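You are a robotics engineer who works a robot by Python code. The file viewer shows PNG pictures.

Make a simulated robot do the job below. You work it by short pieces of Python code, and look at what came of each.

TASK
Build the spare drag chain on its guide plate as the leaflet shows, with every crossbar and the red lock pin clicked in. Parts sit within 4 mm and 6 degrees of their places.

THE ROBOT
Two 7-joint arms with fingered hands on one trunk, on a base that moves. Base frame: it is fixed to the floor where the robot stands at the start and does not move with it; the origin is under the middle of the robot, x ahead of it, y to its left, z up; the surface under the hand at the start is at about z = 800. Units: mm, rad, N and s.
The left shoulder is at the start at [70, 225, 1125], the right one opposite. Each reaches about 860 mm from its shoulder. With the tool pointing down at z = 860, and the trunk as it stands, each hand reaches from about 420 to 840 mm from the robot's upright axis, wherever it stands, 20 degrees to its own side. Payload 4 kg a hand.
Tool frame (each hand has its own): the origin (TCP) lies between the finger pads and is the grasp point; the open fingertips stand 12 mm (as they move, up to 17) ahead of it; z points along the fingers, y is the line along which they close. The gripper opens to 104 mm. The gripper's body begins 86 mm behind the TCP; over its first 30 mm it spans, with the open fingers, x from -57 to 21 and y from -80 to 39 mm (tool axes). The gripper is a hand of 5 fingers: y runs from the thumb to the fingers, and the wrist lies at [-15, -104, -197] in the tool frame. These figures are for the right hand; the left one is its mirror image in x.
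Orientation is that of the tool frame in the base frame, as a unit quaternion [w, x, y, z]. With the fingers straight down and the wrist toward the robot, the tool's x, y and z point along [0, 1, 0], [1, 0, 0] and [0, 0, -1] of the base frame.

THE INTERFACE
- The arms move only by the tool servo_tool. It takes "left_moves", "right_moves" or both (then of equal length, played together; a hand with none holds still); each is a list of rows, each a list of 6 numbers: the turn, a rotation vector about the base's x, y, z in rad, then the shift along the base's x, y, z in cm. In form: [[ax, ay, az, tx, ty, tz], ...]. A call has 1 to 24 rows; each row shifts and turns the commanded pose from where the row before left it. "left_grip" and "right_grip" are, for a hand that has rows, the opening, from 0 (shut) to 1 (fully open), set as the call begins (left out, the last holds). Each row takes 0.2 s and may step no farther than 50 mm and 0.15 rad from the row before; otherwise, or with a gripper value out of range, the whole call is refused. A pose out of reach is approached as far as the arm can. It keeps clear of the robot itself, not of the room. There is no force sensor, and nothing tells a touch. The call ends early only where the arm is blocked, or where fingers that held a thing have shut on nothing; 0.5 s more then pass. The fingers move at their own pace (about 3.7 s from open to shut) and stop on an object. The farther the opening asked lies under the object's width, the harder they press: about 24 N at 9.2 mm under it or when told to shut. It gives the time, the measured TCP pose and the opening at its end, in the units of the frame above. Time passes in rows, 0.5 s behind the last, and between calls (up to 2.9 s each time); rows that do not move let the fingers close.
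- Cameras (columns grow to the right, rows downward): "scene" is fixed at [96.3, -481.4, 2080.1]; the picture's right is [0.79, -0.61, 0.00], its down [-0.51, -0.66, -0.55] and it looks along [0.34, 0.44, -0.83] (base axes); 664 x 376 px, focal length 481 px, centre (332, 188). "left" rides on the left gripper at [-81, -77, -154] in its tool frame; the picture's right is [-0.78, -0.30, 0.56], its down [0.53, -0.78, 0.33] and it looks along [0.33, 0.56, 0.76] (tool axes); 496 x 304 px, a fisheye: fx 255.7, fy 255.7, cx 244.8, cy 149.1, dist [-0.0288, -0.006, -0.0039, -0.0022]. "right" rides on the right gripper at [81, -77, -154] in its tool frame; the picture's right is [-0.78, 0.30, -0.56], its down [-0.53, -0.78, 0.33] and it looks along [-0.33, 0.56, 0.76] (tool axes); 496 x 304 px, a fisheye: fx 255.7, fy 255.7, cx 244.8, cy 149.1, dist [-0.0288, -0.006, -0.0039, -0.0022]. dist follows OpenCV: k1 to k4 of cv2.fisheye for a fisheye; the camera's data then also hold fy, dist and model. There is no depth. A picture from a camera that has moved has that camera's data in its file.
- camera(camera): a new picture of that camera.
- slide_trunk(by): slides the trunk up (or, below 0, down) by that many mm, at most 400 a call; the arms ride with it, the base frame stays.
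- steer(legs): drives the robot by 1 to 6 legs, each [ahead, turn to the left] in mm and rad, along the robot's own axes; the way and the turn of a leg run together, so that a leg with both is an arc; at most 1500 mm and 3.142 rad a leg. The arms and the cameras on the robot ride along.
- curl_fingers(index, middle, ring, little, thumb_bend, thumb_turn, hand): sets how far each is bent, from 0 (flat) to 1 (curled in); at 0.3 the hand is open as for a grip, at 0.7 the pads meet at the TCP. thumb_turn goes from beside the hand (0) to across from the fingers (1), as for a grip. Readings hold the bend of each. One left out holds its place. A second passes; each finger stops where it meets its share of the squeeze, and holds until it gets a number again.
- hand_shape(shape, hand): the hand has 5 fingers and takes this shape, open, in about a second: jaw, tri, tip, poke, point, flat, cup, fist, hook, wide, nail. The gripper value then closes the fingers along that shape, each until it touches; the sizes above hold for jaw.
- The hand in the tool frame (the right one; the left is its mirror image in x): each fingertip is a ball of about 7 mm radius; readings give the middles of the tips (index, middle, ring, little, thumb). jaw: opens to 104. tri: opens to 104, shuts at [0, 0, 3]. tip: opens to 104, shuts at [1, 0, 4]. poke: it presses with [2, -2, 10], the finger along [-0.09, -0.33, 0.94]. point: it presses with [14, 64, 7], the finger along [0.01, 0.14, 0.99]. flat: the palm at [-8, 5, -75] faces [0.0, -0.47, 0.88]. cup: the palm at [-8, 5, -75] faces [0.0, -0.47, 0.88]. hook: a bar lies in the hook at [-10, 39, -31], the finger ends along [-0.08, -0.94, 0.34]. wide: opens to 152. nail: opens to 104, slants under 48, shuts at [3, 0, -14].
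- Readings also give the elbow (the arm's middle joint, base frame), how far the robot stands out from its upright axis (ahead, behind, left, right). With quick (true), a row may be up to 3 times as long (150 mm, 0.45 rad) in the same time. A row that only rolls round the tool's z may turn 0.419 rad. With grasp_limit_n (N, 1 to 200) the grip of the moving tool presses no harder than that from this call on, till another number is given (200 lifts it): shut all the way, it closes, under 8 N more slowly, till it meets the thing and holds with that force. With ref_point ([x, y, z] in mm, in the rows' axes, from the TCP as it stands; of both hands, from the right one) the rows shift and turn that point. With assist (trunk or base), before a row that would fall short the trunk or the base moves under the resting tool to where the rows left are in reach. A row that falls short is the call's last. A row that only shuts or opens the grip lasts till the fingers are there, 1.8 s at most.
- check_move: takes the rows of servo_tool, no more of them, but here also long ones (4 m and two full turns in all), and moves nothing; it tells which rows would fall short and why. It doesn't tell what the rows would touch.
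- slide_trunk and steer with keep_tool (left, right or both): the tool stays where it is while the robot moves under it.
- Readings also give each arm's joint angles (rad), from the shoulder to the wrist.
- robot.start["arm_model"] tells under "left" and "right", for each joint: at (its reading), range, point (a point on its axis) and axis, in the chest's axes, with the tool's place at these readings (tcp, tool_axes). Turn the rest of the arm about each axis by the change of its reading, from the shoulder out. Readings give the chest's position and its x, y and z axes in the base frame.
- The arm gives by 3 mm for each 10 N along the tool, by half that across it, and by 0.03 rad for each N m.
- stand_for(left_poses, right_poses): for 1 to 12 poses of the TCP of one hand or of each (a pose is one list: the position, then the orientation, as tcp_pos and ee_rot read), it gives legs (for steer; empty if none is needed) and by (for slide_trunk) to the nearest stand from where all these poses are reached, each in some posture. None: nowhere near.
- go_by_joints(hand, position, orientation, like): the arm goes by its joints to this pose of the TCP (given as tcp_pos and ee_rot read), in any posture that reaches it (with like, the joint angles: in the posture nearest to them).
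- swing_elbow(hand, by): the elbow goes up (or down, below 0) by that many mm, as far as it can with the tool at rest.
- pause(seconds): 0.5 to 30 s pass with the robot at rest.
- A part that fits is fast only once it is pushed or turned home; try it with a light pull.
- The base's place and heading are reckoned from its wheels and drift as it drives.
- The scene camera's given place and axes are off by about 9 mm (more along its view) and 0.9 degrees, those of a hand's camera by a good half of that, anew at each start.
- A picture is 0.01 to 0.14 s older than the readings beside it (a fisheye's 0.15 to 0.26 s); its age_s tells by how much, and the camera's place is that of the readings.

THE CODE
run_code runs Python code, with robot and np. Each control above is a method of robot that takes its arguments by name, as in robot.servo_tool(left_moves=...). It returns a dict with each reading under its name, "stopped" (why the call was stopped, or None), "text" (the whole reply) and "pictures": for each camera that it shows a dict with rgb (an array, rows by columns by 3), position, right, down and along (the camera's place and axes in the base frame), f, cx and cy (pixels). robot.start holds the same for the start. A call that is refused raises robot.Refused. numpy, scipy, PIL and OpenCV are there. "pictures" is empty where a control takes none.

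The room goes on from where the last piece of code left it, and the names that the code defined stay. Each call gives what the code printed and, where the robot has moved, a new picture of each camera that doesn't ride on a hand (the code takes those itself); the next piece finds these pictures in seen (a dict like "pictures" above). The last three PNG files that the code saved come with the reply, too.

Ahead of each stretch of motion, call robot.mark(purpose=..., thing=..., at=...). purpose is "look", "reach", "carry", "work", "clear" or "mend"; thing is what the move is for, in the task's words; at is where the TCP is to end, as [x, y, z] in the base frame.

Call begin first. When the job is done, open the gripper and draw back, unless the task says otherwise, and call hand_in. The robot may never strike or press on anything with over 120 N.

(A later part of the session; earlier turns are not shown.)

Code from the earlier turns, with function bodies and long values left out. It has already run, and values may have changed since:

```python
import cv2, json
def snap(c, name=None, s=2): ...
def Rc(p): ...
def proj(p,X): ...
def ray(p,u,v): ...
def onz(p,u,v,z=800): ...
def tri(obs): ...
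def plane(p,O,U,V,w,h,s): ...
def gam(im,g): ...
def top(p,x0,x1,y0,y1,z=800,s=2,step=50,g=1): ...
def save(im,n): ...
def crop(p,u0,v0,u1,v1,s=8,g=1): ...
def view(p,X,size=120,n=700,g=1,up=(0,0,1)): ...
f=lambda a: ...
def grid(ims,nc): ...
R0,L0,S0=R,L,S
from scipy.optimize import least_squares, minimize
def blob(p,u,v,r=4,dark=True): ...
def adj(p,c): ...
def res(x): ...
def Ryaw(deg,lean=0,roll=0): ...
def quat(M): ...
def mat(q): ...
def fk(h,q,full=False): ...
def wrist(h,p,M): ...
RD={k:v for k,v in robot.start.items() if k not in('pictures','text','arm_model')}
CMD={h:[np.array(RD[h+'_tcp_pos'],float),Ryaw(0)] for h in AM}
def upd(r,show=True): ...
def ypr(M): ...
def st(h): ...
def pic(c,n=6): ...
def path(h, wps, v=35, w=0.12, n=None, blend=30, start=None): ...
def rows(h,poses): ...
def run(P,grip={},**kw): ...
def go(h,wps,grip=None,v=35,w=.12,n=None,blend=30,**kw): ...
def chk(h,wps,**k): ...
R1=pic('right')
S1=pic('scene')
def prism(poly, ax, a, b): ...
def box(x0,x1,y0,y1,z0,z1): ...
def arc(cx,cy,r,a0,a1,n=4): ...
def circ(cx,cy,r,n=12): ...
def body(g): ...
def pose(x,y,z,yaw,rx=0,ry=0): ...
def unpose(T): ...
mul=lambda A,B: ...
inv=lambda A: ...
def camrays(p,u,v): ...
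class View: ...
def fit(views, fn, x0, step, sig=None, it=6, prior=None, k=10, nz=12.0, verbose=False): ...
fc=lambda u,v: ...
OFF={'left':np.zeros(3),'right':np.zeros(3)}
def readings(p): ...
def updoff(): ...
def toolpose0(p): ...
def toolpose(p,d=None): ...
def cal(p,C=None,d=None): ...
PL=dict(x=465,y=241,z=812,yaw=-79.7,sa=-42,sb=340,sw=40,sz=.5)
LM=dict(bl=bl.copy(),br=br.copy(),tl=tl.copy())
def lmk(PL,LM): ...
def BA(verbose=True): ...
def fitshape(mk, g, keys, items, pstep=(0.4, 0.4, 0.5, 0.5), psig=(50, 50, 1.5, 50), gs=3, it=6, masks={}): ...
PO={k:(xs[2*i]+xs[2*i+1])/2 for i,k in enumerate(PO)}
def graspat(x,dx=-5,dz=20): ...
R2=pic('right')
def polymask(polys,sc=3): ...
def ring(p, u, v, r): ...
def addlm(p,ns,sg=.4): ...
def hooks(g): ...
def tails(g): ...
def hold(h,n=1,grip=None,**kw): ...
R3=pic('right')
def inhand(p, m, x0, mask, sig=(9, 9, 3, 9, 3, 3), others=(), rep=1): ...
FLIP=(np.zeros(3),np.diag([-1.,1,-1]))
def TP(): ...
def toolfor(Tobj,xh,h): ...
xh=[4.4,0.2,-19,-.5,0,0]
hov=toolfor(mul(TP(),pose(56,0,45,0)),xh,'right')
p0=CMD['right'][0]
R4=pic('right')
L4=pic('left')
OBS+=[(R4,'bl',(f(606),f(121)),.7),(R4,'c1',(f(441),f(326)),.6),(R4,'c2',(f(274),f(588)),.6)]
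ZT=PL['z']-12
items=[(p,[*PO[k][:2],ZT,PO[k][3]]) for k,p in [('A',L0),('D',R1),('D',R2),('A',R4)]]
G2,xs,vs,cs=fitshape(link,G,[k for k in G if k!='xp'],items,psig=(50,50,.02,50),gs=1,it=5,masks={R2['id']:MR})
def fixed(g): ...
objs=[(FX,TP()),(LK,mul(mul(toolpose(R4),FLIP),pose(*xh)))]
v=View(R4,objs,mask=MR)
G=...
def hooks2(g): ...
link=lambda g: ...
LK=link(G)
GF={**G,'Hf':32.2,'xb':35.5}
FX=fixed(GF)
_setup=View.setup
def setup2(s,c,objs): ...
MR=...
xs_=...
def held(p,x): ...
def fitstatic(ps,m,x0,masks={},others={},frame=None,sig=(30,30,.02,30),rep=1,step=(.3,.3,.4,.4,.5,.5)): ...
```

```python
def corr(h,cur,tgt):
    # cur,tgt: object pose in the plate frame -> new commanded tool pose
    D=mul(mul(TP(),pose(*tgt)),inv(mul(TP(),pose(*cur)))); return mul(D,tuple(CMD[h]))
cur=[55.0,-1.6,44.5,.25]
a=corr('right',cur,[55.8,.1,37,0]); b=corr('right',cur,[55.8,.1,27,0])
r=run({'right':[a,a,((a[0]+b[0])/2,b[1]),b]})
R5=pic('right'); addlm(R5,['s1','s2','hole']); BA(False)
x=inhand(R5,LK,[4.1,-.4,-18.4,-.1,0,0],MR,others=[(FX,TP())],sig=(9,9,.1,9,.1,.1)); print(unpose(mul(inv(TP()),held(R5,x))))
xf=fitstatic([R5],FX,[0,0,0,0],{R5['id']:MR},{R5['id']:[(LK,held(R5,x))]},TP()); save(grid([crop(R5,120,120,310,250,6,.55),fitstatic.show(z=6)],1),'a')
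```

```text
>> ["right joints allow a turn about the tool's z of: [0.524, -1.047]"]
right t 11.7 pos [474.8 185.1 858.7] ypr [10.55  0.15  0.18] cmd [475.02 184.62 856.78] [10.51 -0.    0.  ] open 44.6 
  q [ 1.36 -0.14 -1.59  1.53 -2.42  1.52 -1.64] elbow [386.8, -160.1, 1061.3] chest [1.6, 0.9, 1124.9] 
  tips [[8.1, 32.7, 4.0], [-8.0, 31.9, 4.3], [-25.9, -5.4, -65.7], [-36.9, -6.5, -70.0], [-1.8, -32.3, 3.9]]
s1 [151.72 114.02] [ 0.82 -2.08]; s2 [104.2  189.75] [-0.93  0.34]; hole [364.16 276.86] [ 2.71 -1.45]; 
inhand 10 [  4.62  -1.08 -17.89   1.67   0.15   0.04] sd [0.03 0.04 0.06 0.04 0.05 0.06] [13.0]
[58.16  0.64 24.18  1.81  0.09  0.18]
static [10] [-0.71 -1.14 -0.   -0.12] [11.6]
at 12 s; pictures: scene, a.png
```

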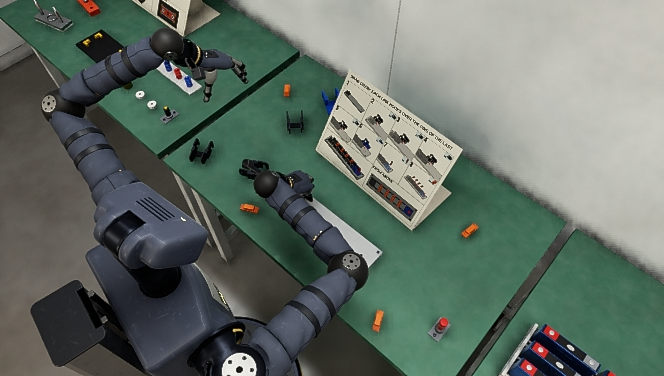

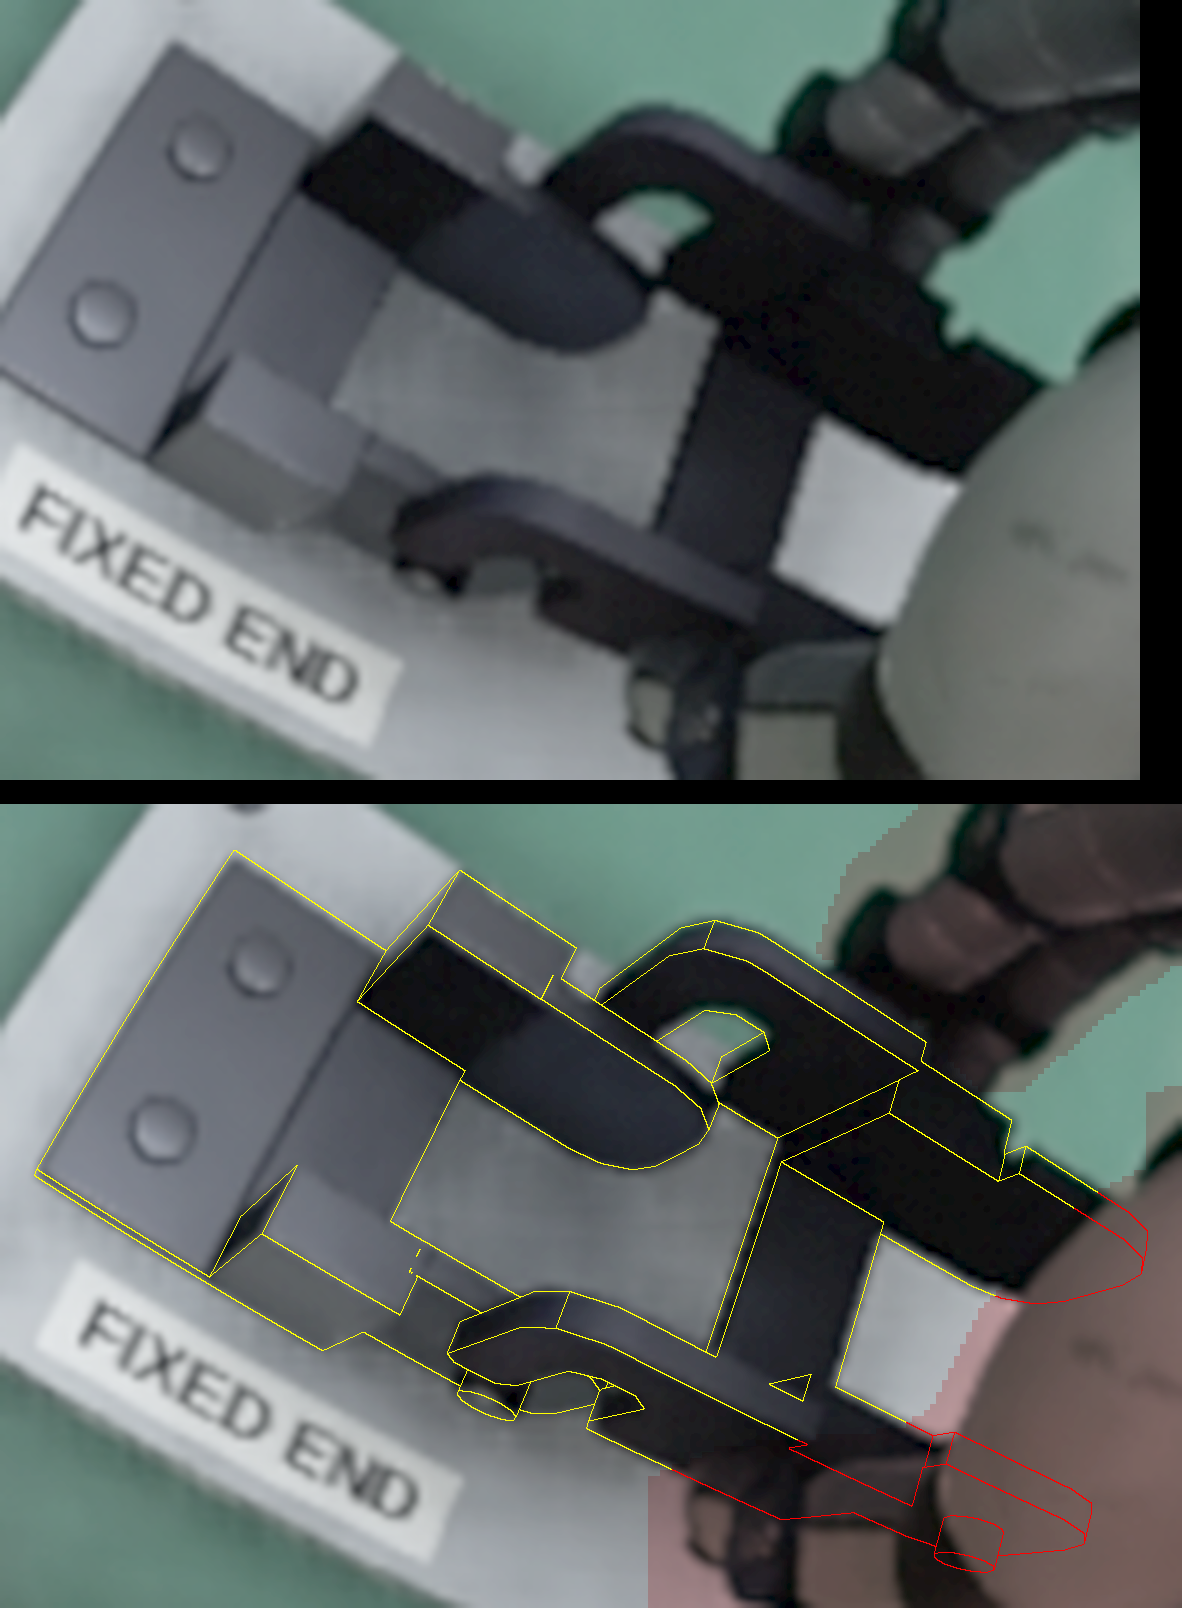

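```python
save(grid([crop(R4,300,230,400,304,6,.6),crop(R5,300,230,400,304,6,.6),crop(R4,170,120,310,270,6,.5),crop(R5,170,120,310,270,6,.5)],2),'b')
OBS=[o for o in OBS if not(o[1]=='hole' and o[0] is R5)]; BA(); print(R4['d'],R5['d'],R5['age_s'])
x=inhand(R5,LK,[4.1,-.4,-18.4,-.1,0,0],MR,others=[(FX,TP())],sig=(9,9,.1,9,.1,.1)); print(unpose(mul(inv(TP()),held(R5,x))))
xf=fitstatic([R5],FX,[0,0,0,0],{R5['id']:MR},{R5['id']:[(LK,held(R5,x))]},TP()); save(fitstatic.show(z=6),'a')
print(toolpose(R4)[0]-R4['cmd']['right'][0],toolpose(R5)[0]-R5['cmd']['right'][0])
```

```text
cost 20.0 n 71
[[-0.84  0.02  0.01  0.15  2.31  4.52]
 [ 0.2   0.22 -0.09  1.99 -1.57 -8.91]
 [-0.13  0.26  0.07 -3.64  0.62 -3.13]]
{'x': 463.25, 'y': 236.57, 'z': 813.47, 'yaw': -79.78, 'sa': -40.05, 'sb': 340.07, 'sw': 40.21, 'sz': 0.73} sd [2.24 1.32 2.53 0.13] bl [645.26 321.6  803.15]
[(10, 's1', [-0.6, 1.0])]
tips [ 0.26 -0.7  -0.19  0.91]
[ 0.   -0.    0.   -0.23  0.2   0.31] [-0.    0.    0.    0.08 -0.21 -0.84] 0.224
inhand 10 [  4.75  -0.96 -17.91   1.68   0.13  -0.08] sd [0.03 0.04 0.06 0.04 0.05 0.07] [12.4]
[57.99  0.98 25.84  2.02  0.06 -0.05]
static [10] [-0.81 -0.83  0.01  0.04] [11.5]
[-1.45  1.01  1.55] [-0.42 -0.1   0.44]
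at 12 s; pictures: b.png, a.png
```

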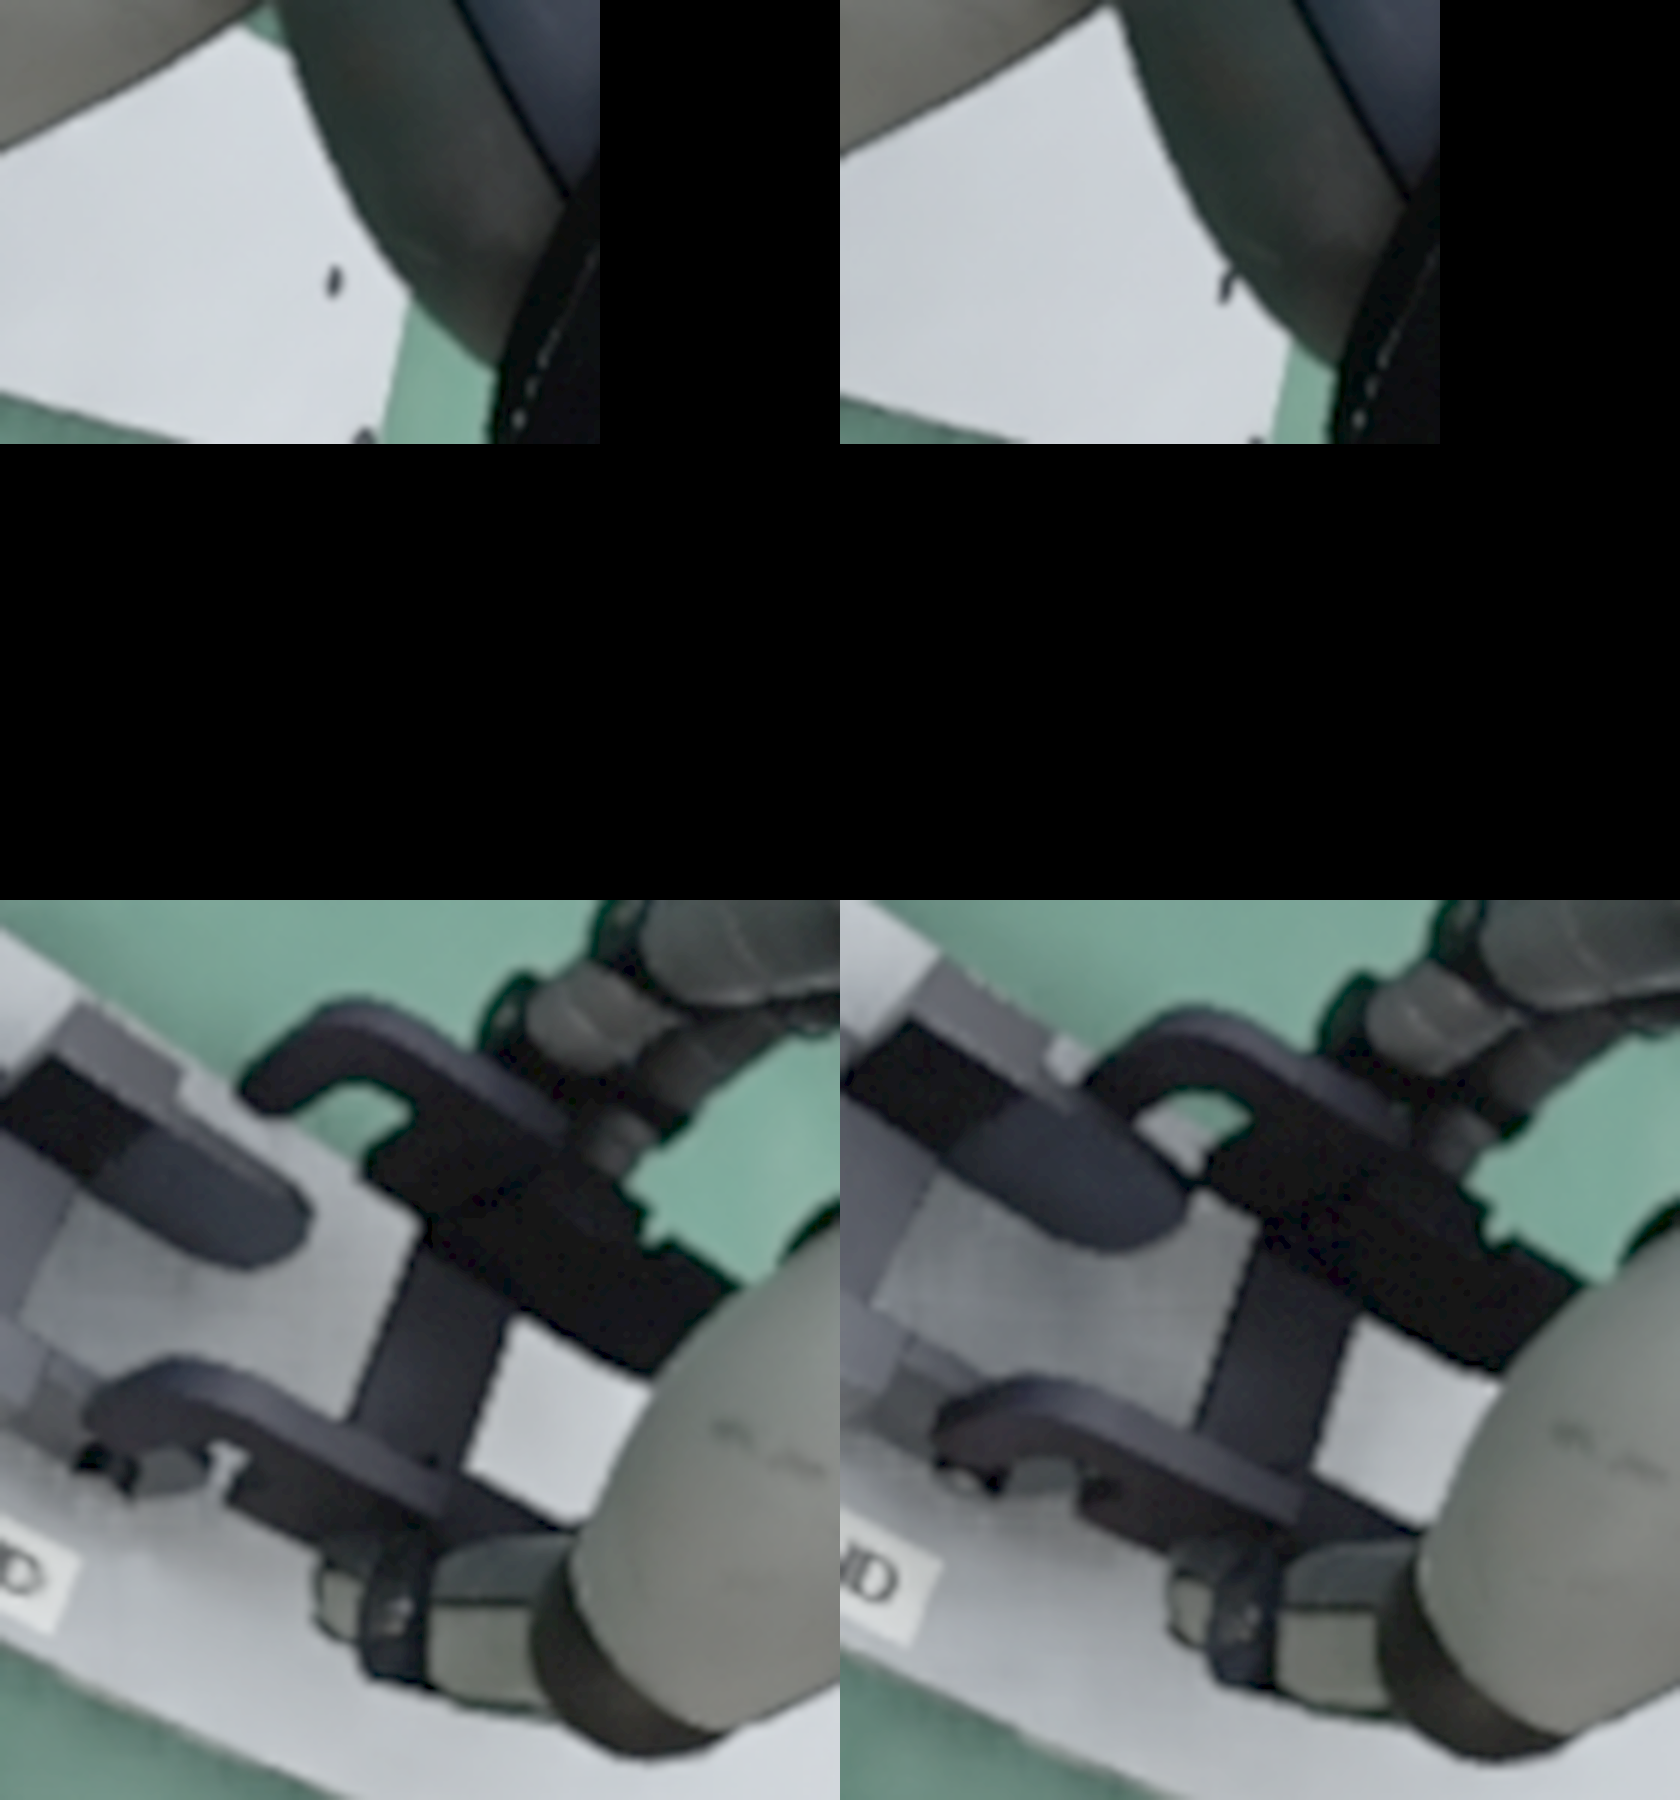

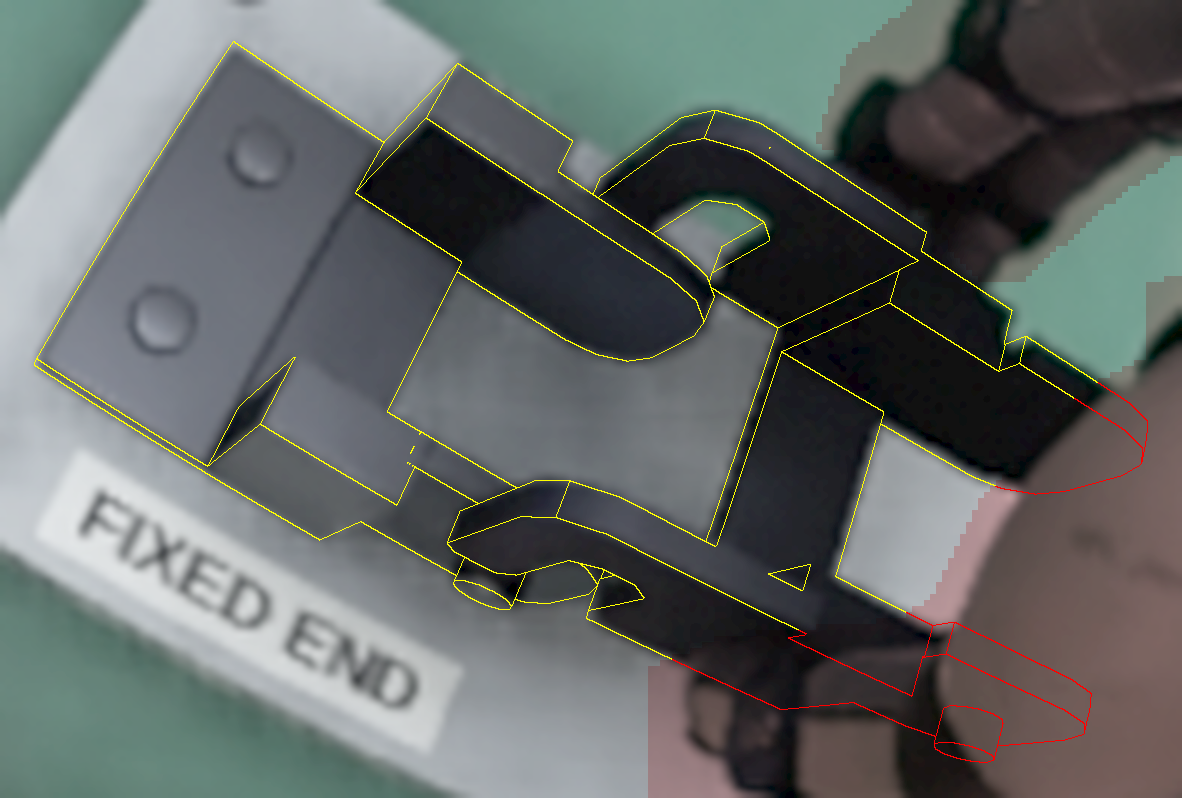

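```python
R6=pic('right'); L6=pic('left')
for n in('s1','s2'):
    o=[o for o in OBS if o[0] is R5 and o[1]==n][0]; print(n,np.array(o[2]),np.array(ring(R6,*o[2],8.5)))
print(R5['position'],R6['position'],R6['age_s'],readings(R4),readings(R5))
save(grid([crop(R4,80,95,180,215,6,.8),crop(R5,80,95,180,215,6,.8),crop(R6,80,95,180,215,6,.8)],3),'a')
save(grid([crop(L4,380,90,470,200,8,.6),crop(L6,380,90,470,200,8,.6)],2),'b')
```

```text
s1 [152.54 111.94] [153.4  110.58]
s2 [103.27 190.09] [103.27 190.09]
[ 384.8  248.3 1011.8] [ 384.8  248.3 1011.8] 0.224 (array([-2.32,  1.8 ,  1.62]), array([-1.79,  0.79,  1.12]), array([ 0., -0., -0.]), array([ 0.,  0., -0.])) (array([ 0.26, -1.91,  1.02]), array([-0.22,  0.48,  1.92]), array([0., 0., 0.]), array([0., 0., 0.]))
at 12 s; pictures: a.png, b.png
```

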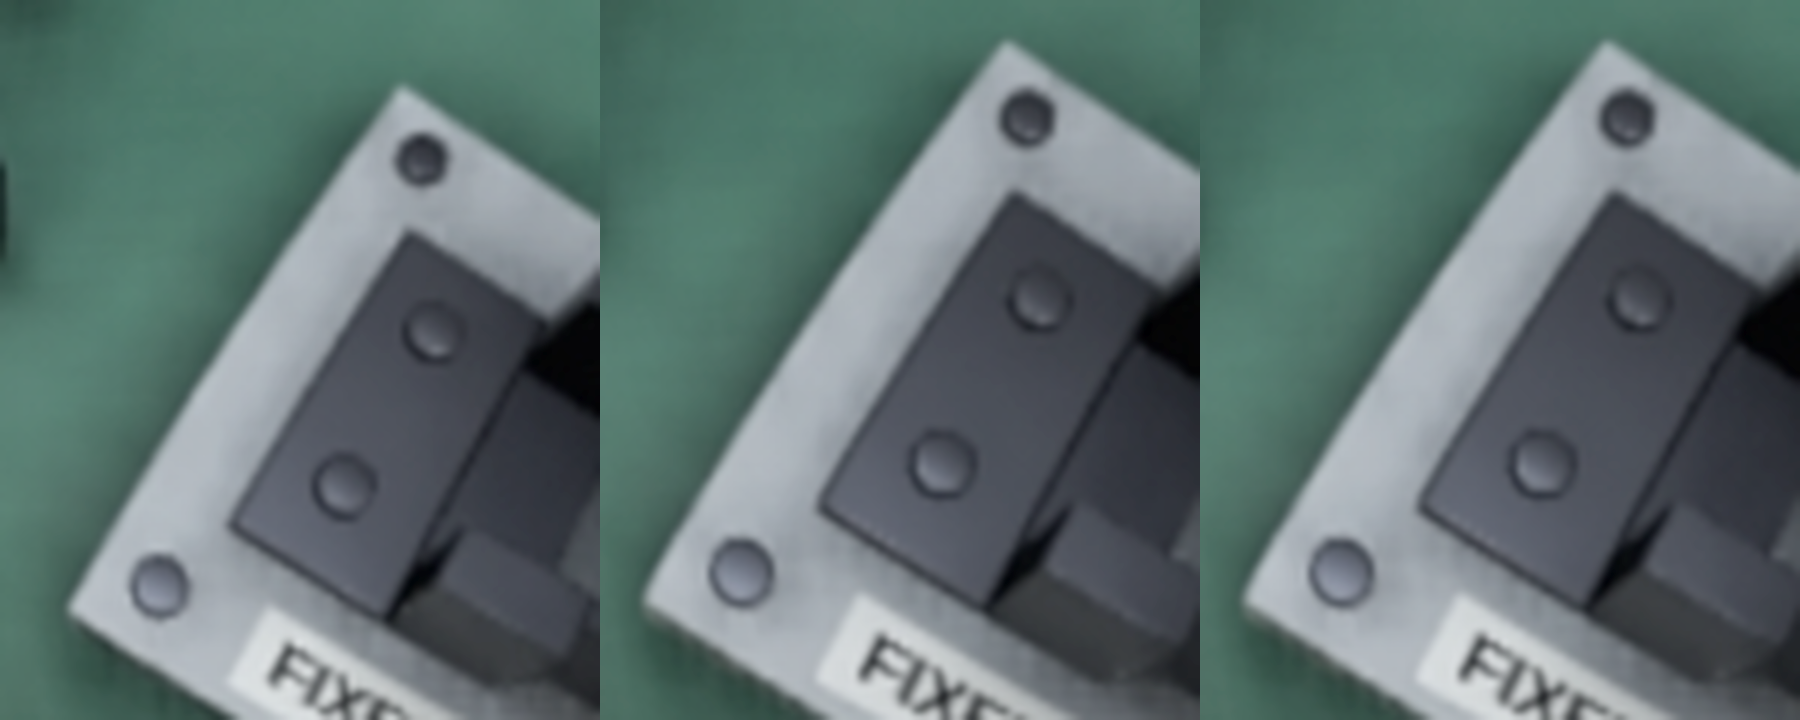

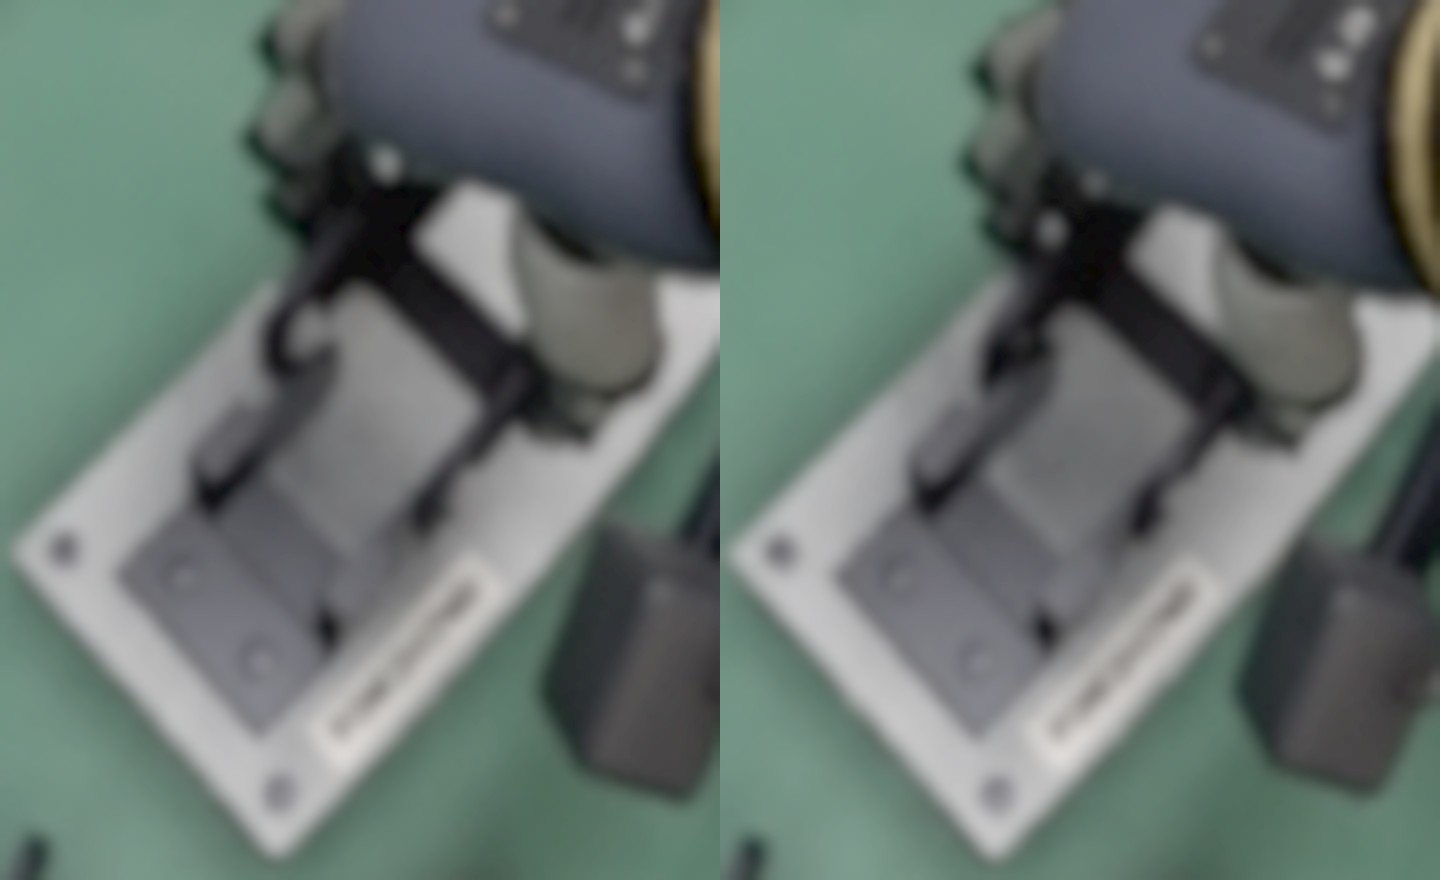

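```python
def ring(p,u,v,r):
    z=8;u0,v0=int(u-r-3),int(v-r-3); n=int(2*r+7)
    if u0<0 or v0<0 or u0+n>p['rgb'].shape[1] or v0+n>p['rgb'].shape[0]: return None
    g=cv2.resize(p['rgb'][v0:v0+n,u0:u0+n].mean(2),None,fx=z,fy=z,interpolation=cv2.INTER_CUBIC); yy,xx=np.mgrid[:n*z,:n*z]; X=(xx+.5)/z-.5+u0;Y=(yy+.5)/z-.5+v0
    d=np.hypot(X-u,Y-v); bg=np.percentile(g[(d>r-1.2)&(d<r)],65); mn=g[d<r*.75].min(); k,lab=cv2.connectedComponents((g<bg-.45*(bg-mn)).astype(np.uint8))
    bad=set(np.r_[lab[0],lab[-1],lab[:,0],lab[:,-1]]); ok=[i for i in range(1,k) if i not in bad and d[lab==i].min()<r*.75]
    if not ok or bg-mn<15: return None
    M=cv2.moments(cv2.convexHull(np.argwhere(np.isin(lab,ok))[:,::-1].astype(np.int32)))
    if M['m00']<z*z: return None
    return (M['m10']/M['m00']+.5)/z-.5+u0,(M['m01']/M['m00']+.5)/z-.5+v0
OBS=[o for o in OBS if o[0] is not R5 and not(o[0] is R4 and o[1] in('s1','s2'))]; addlm(R4,['s1','s2']);addlm(R5,['s1','s2']); OBS.append((R5,'hole',(364,277.2),.5)); BA(); print(R4['d'],R5['d'])
for p in(R4,R5):
    x=inhand(p,LK,[4.1,-.4,-18.4,-.1,0,0],MR,others=[(FX,TP())],sig=(9,9,.1,9,.1,.1)); print(unpose(mul(inv(TP()),held(p,x))))
    xf=fitstatic([p],FX,[0,0,0,0],{p['id']:MR},{p['id']:[(LK,held(p,x))]},TP())
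save(fitstatic.show(z=6),'a')
```

```text
s1 [150.12 121.05] [-0.23  0.2 ]; s2 [106.06 192.38] [ 0.21 -0.05]; 
s1 [151.99 112.92] [-1.23  1.4 ]; s2 [103.77 189.52] [-0.52  0.57]; 
cost 12.8 n 73
[[-0.85  0.03 -0.01  0.55  2.51  4.34]
 [ 0.21  0.23 -0.1   2.17 -1.43 -7.82]
 [-0.05  0.24  0.11 -3.52  0.77 -2.53]]
{'x': 463.82, 'y': 236.2, 'z': 812.17, 'yaw': -79.76, 'sa': -40.48, 'sb': 340.06, 'sw': 40.05, 'sz': 0.56} sd [2.2  1.3  2.46 0.13] bl [645.79 321.71 802.26]
[]
tips [ 0.21 -0.58 -0.18  1.06]
[-0.    0.    0.   -0.44  0.35 -0.14] [ 0.   -0.   -0.    0.32 -0.19  0.07]
inhand 7 [  3.95  -0.65 -18.1   -0.13   0.21  -0.2 ] sd [0.03 0.03 0.05 0.03 0.03 0.05] [11.8]
[54.58 -1.86 45.14  0.3   0.18 -0.18]
static [7] [-0.43  0.25  0.09  0.15] [11.6]
inhand 10 [  4.8   -0.66 -18.06   1.54   0.13  -0.09] sd [0.03 0.04 0.06 0.04 0.05 0.06] [12.0]
[57.7   1.09 27.91  1.84  0.11 -0.01]
static [10] [-0.92  0.14  0.04 -0.04] [11.6]
at 12 s; pictures: a.png
```

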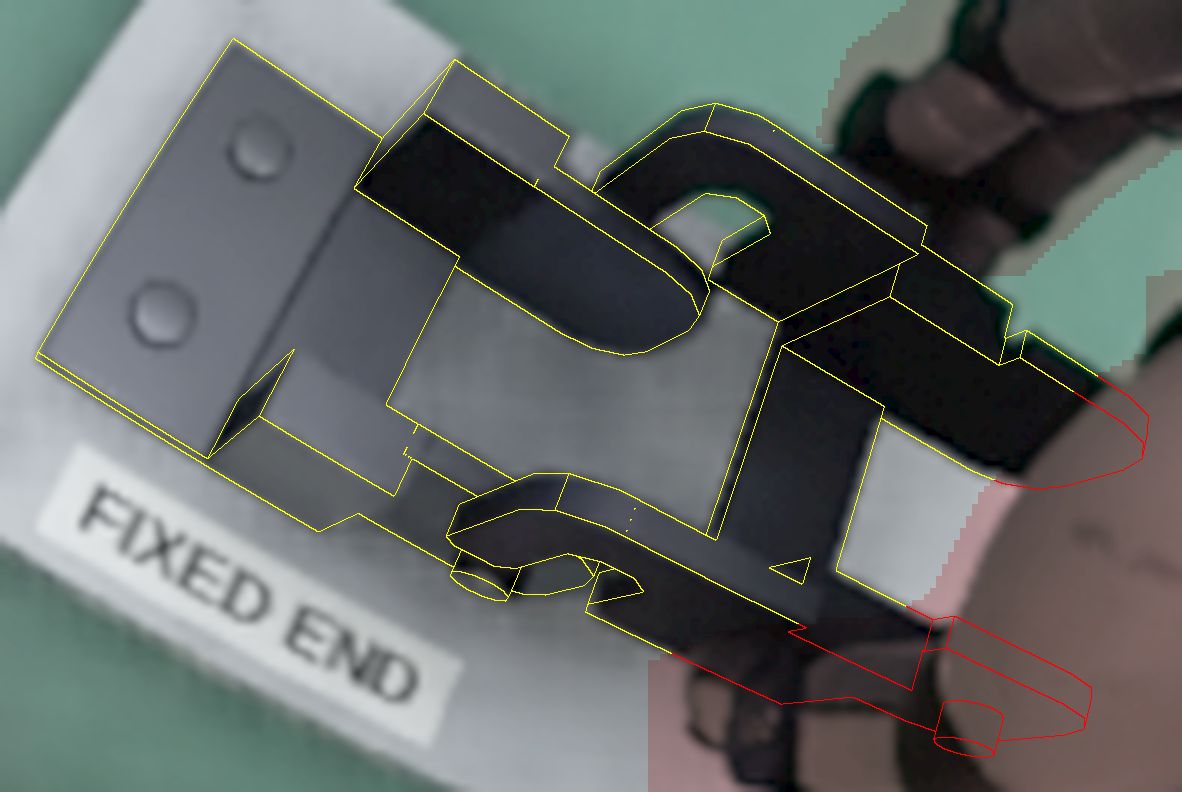

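```python
def lower(h,cur,tgt,zs,**kw):
    return run({h:[corr(h,cur,[tgt[0],tgt[1],z,*tgt[3:]]) for z in zs]},**kw)
r=lower('right',[57.7,1.1,27.9,1.8],[55.5,.2,0,.2],[27,25,20,15,10,5,1,-1])
R7=pic('right'); addlm(R7,['s1','s2']); BA(False)
x=inhand(R7,LK,x,MR,others=[(FX,TP())],sig=(9,9,.3,9,.3,.5),rep=2); print(unpose(mul(inv(TP()),held(R7,x))))
xf=fitstatic([R7],FX,[0,0,0,0],{R7['id']:MR},{R7['id']:[(LK,held(R7,x))]},TP()); save(grid([crop(R7,120,110,310,250,6,.55),fitstatic.show(z=6)],1),'a')
```

```text
>> ["right joints allow a turn about the tool's z of: [0.524, -1.047]"]
right t 13.4 pos [472.7 187.7 834.3] ypr [ 9.01 -0.01  0.16] cmd [473.89 186.62 827.88] [ 8.91 -0.    0.  ] open 44.3 
  q [ 1.32 -0.15 -1.62  1.5  -2.47  1.51 -1.61] elbow [384.4, -153.9, 1042.2] chest [-0.8, -0.0, 1126.0] 
  tips [[9.2, 31.8, 4.6], [-8.0, 31.9, 4.3], [-25.3, -5.0, -65.6], [-36.9, -6.5, -70.0], [-1.1, -31.5, 3.0]]
s1 [160.59 101.39] [-0.96  1.08]; s2 [109.38 187.12] [-0.54  1.13]; 
inhand 13 [  3.88  -0.92 -17.75   0.96   0.16   0.3 ] sd [0.06 0.07 0.1  0.07 0.09 0.13] [12.7]
[53.76 -0.15  1.69 -0.41  0.18  0.38]
static [13] [-1.15  0.02  0.06 -0.04] [12.0]
at 13 s; pictures: scene, a.png
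```

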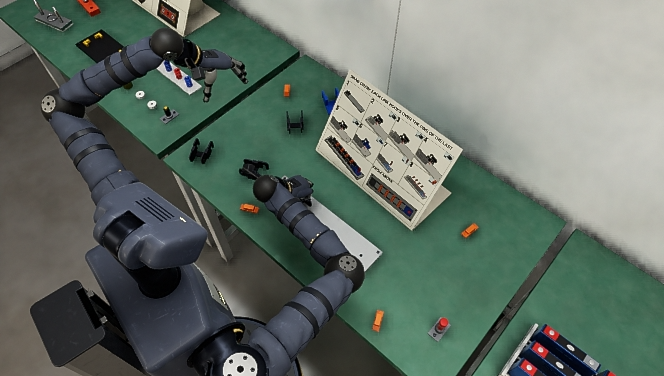

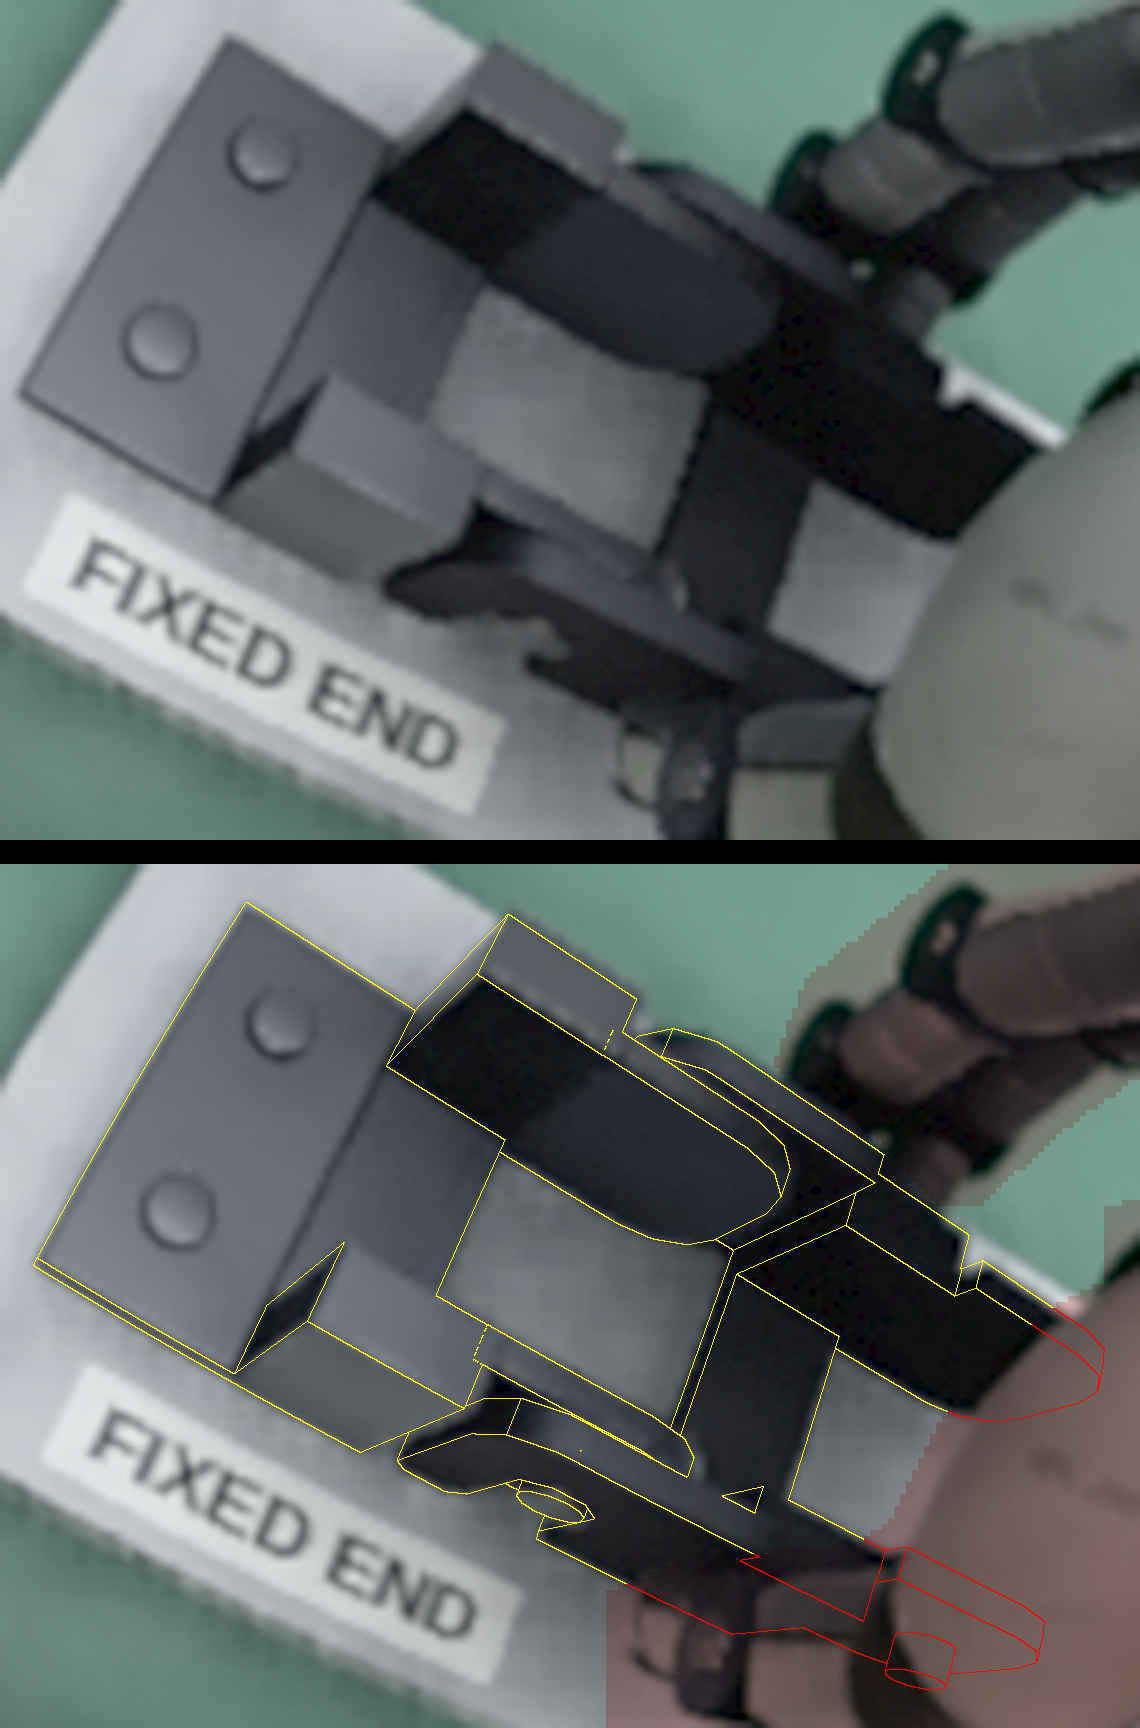

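```python
R7['load']=True; R7.pop('T0',None); OB7=[o for o in OBS if o[0] is R7]; OBS=[o for o in OBS if o[0] is not R7]; BA(False); R7['d']=np.zeros(6)
print(readings(R7), fk('right',RD['right_joint angles'])[0]+RD['chest position']-CMD['right'][0],[ (fk('right',p['rd']['right_joint angles'])[0]+p['rd']['chest position']-p['cmd']['right'][0]) for p in (R2,R4,R5)])
def locate(p,ob,sp=3,sr=.003):
    X=lmk(PL,LM)
    s=least_squares(lambda d:np.r_[np.concatenate([(proj(cal(p,None,d),X[n])-uv)/sg for _,n,uv,sg in ob]),d/[sr,sr,sr,sp,sp,sp]],np.zeros(6),x_scale=[.001]*3+[1]*3); p['d']=s.x
    print('tool-cmd',toolpose(p)[0]-p['cmd'][p['cam']][0],'cost',round(s.cost,2))
locate(R7,OB7)
x=inhand(R7,LK,x,MR,others=[(FX,TP())],sig=(9,9,.3,9,.3,.5),rep=2); print(unpose(mul(inv(TP()),held(R7,x))))
for p in (R4,R5,R7): xf=fitstatic([p],FX,[0,0,0,0],{p['id']:MR},{p['id']:[(LK,held(p,x))]},TP(),sig=(9,9,9,9))
```

```text
(array([-0.67, -0.52,  5.92]), array([-1.19,  1.08,  6.42]), array([ 0.,  0., -0.]), array([0., 0., 0.])) [-1.92  0.86  6.2 ] [array([-1.06,  2.18,  1.51]), array([-0.32,  1.88,  1.07]), array([1.18, 1.21, 1.94])]
tool-cmd [-0.23  0.33  4.22] cost 0.37
inhand 13 [  3.77  -1.15 -17.53   0.95   0.15   0.27] sd [0.07 0.07 0.1  0.07 0.09 0.13] [12.6]
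[53.91 -0.31  2.39 -0.38  0.14  0.39]
static [7] [-0.89 -0.88  3.33  0.18] [11.8]
static [10] [-1.02 -0.66  2.35 -0.05] [11.9]
static [13] [-0.98 -0.71  1.97 -0.08] [12.0]
at 13 s; pictures: none, as the robot has not moved
```

```python
def shift(h,dz,n=1,**kw):
    p,M=CMD[h]; return run({h:[(p+np.array([0,0,dz*(i+1)/n]),M) for i in range(n)]},**kw)
def lms(p,ns,sg=.4):
    n=len(OBS); addlm(p,ns,sg); ob=OBS[n:]; del OBS[n:]; return ob
def loadpic(h,ns):
    p=pic(h); p['load']=True; ob=lms(p,ns)
    if ob: locate(p,ob)
    return p
robot.mark(purpose='work',thing='first chain link',at=(CMD['right'][0]+[0,0,4]).round().tolist())
shift('right',-4,2); R8=loadpic('right',['s1','s2'])
x=inhand(R8,LK,x,MR,others=[(FX,TP())],sig=(9,9,1,9,.5,.5),rep=2); print(unpose(mul(inv(TP()),held(R8,x))))
save(grid([crop(p,150,110,310,250,6,.55) for p in (R7,R8)],2),'a')
```

```text
>> ["right joints allow a turn about the tool's z of: [0.524, -1.047]"]
right t 14.1 pos [472.8 188.  833.8] ypr [ 8.92 -0.1   0.24] cmd [473.89 186.62 823.88] [ 8.91 -0.    0.  ] open 44.2 
  q [ 1.31 -0.16 -1.62  1.5  -2.47  1.51 -1.6 ] elbow [384.4, -153.9, 1042.2] chest [-0.6, -1.4, 1125.4] 
  tips [[9.0, 31.2, 4.6], [-8.0, 31.9, 4.3], [-25.3, -5.0, -65.6], [-36.9, -6.5, -70.0], [-1.1, -31.5, 3.0]]
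s1 [159.7  103.38] [ 0.17 -0.62]; s2 [109.41 188.25] [-0.24  0.65]; 
tool-cmd [-0.08  0.7   7.63] cost 0.42
inhand 14 [  3.93  -1.59 -16.38   1.02  -0.08   0.05] sd [0.06 0.07 0.09 0.07 0.09 0.13] [12.6]
[53.71 -0.52  2.94 -0.39  0.01  0.26]
at 14 s; pictures: scene, a.png
```

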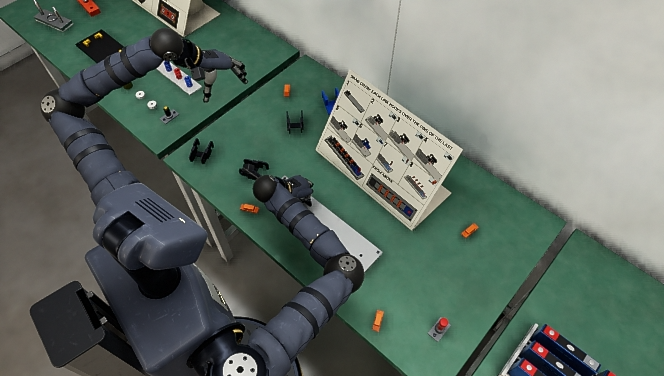

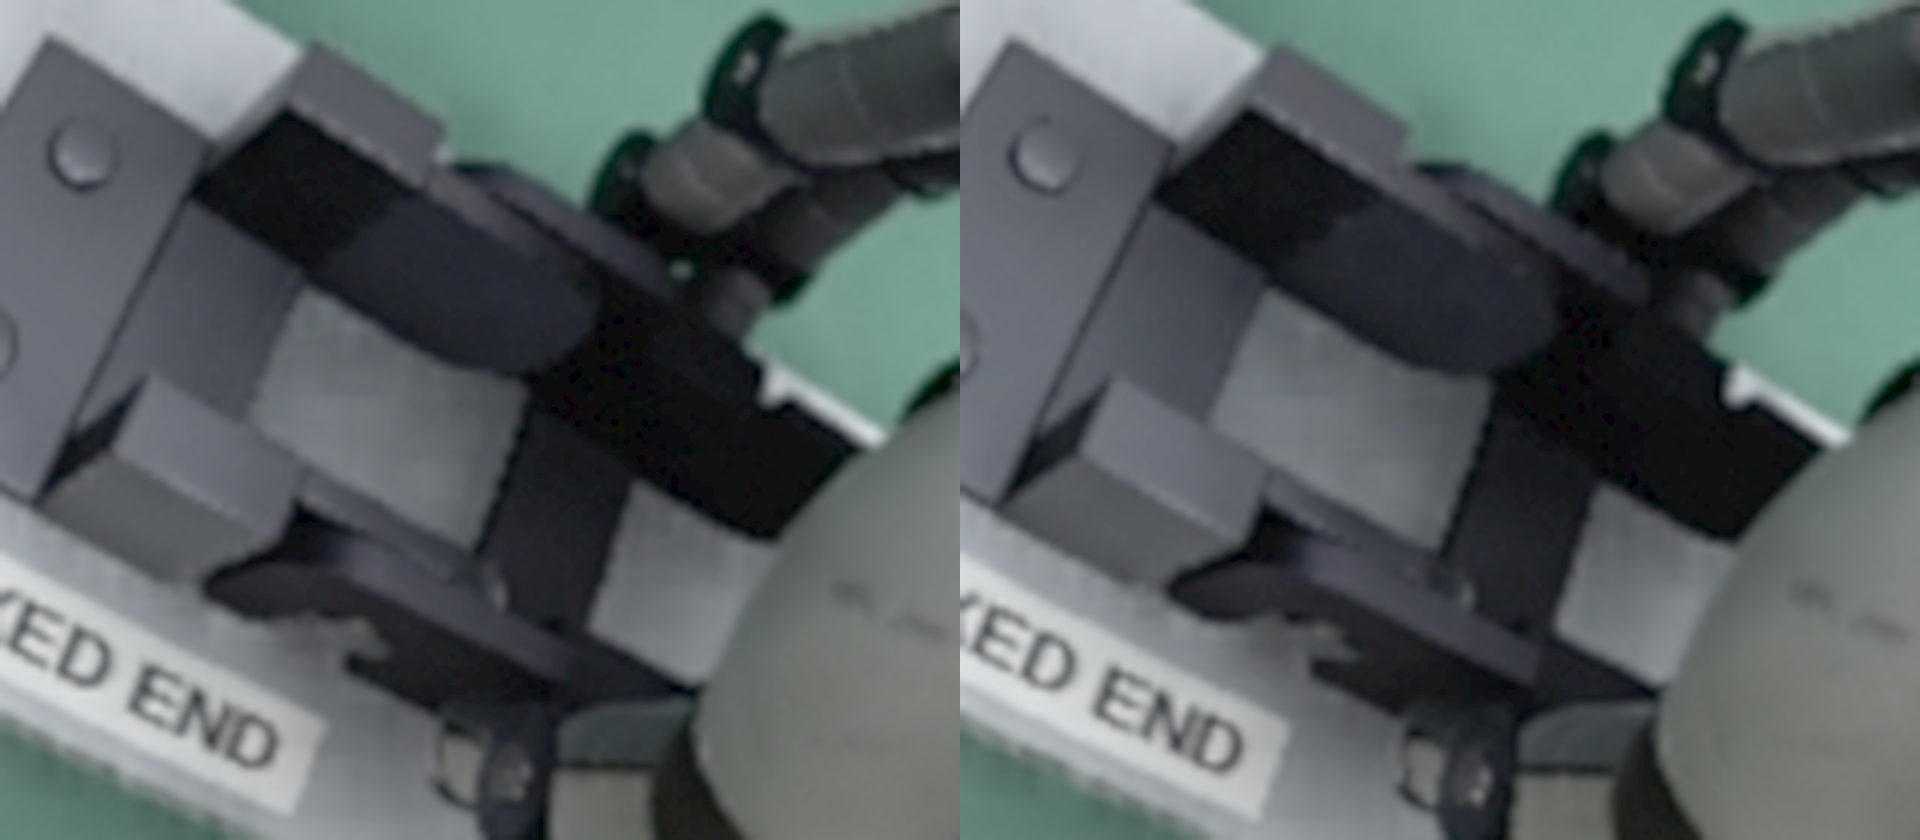

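```python
shift('right',12,3); R9=loadpic('right',['s1','s2'])
x=inhand(R9,LK,x,MR,others=[(FX,TP())],sig=(9,9,1,9,.5,.5),rep=2); print(unpose(mul(inv(TP()),held(R9,x))))
save(grid([crop(p,150,110,310,250,6,.55) for p in (R8,R9)],2),'a')
```

```text
>> ["right joints allow a turn about the tool's z of: [0.524, -1.047]"]
right t 15.0 pos [472.4 188.2 836.5] ypr [ 8.92  0.25 -0.06] cmd [473.89 186.62 835.88] [ 8.91 -0.    0.  ] open 44.2 
  q [ 1.32 -0.15 -1.61  1.5  -2.46  1.52 -1.61] elbow [380.7, -152.9, 1047.2] chest [-0.2, 0.1, 1124.8] 
  tips [[9.0, 31.2, 4.6], [-9.1, 32.4, 3.6], [-25.3, -5.0, -65.6], [-36.9, -6.5, -70.0], [-0.4, -32.4, 2.5]]
s1 [160.17 104.97] [-0.58 -2.38]; s2 [110.57 189.03] [-1.78 -0.63]; 
tool-cmd [-0.24  0.42 -2.92] cost 1.08
inhand 15 [  3.79  -1.7  -17.25   0.59  -0.1    0.03] sd [0.06 0.07 0.1  0.07 0.08 0.13] [12.5]
[53.9  -0.92  3.55 -0.74 -0.3  -0.07]
at 15 s; pictures: scene, a.png
```

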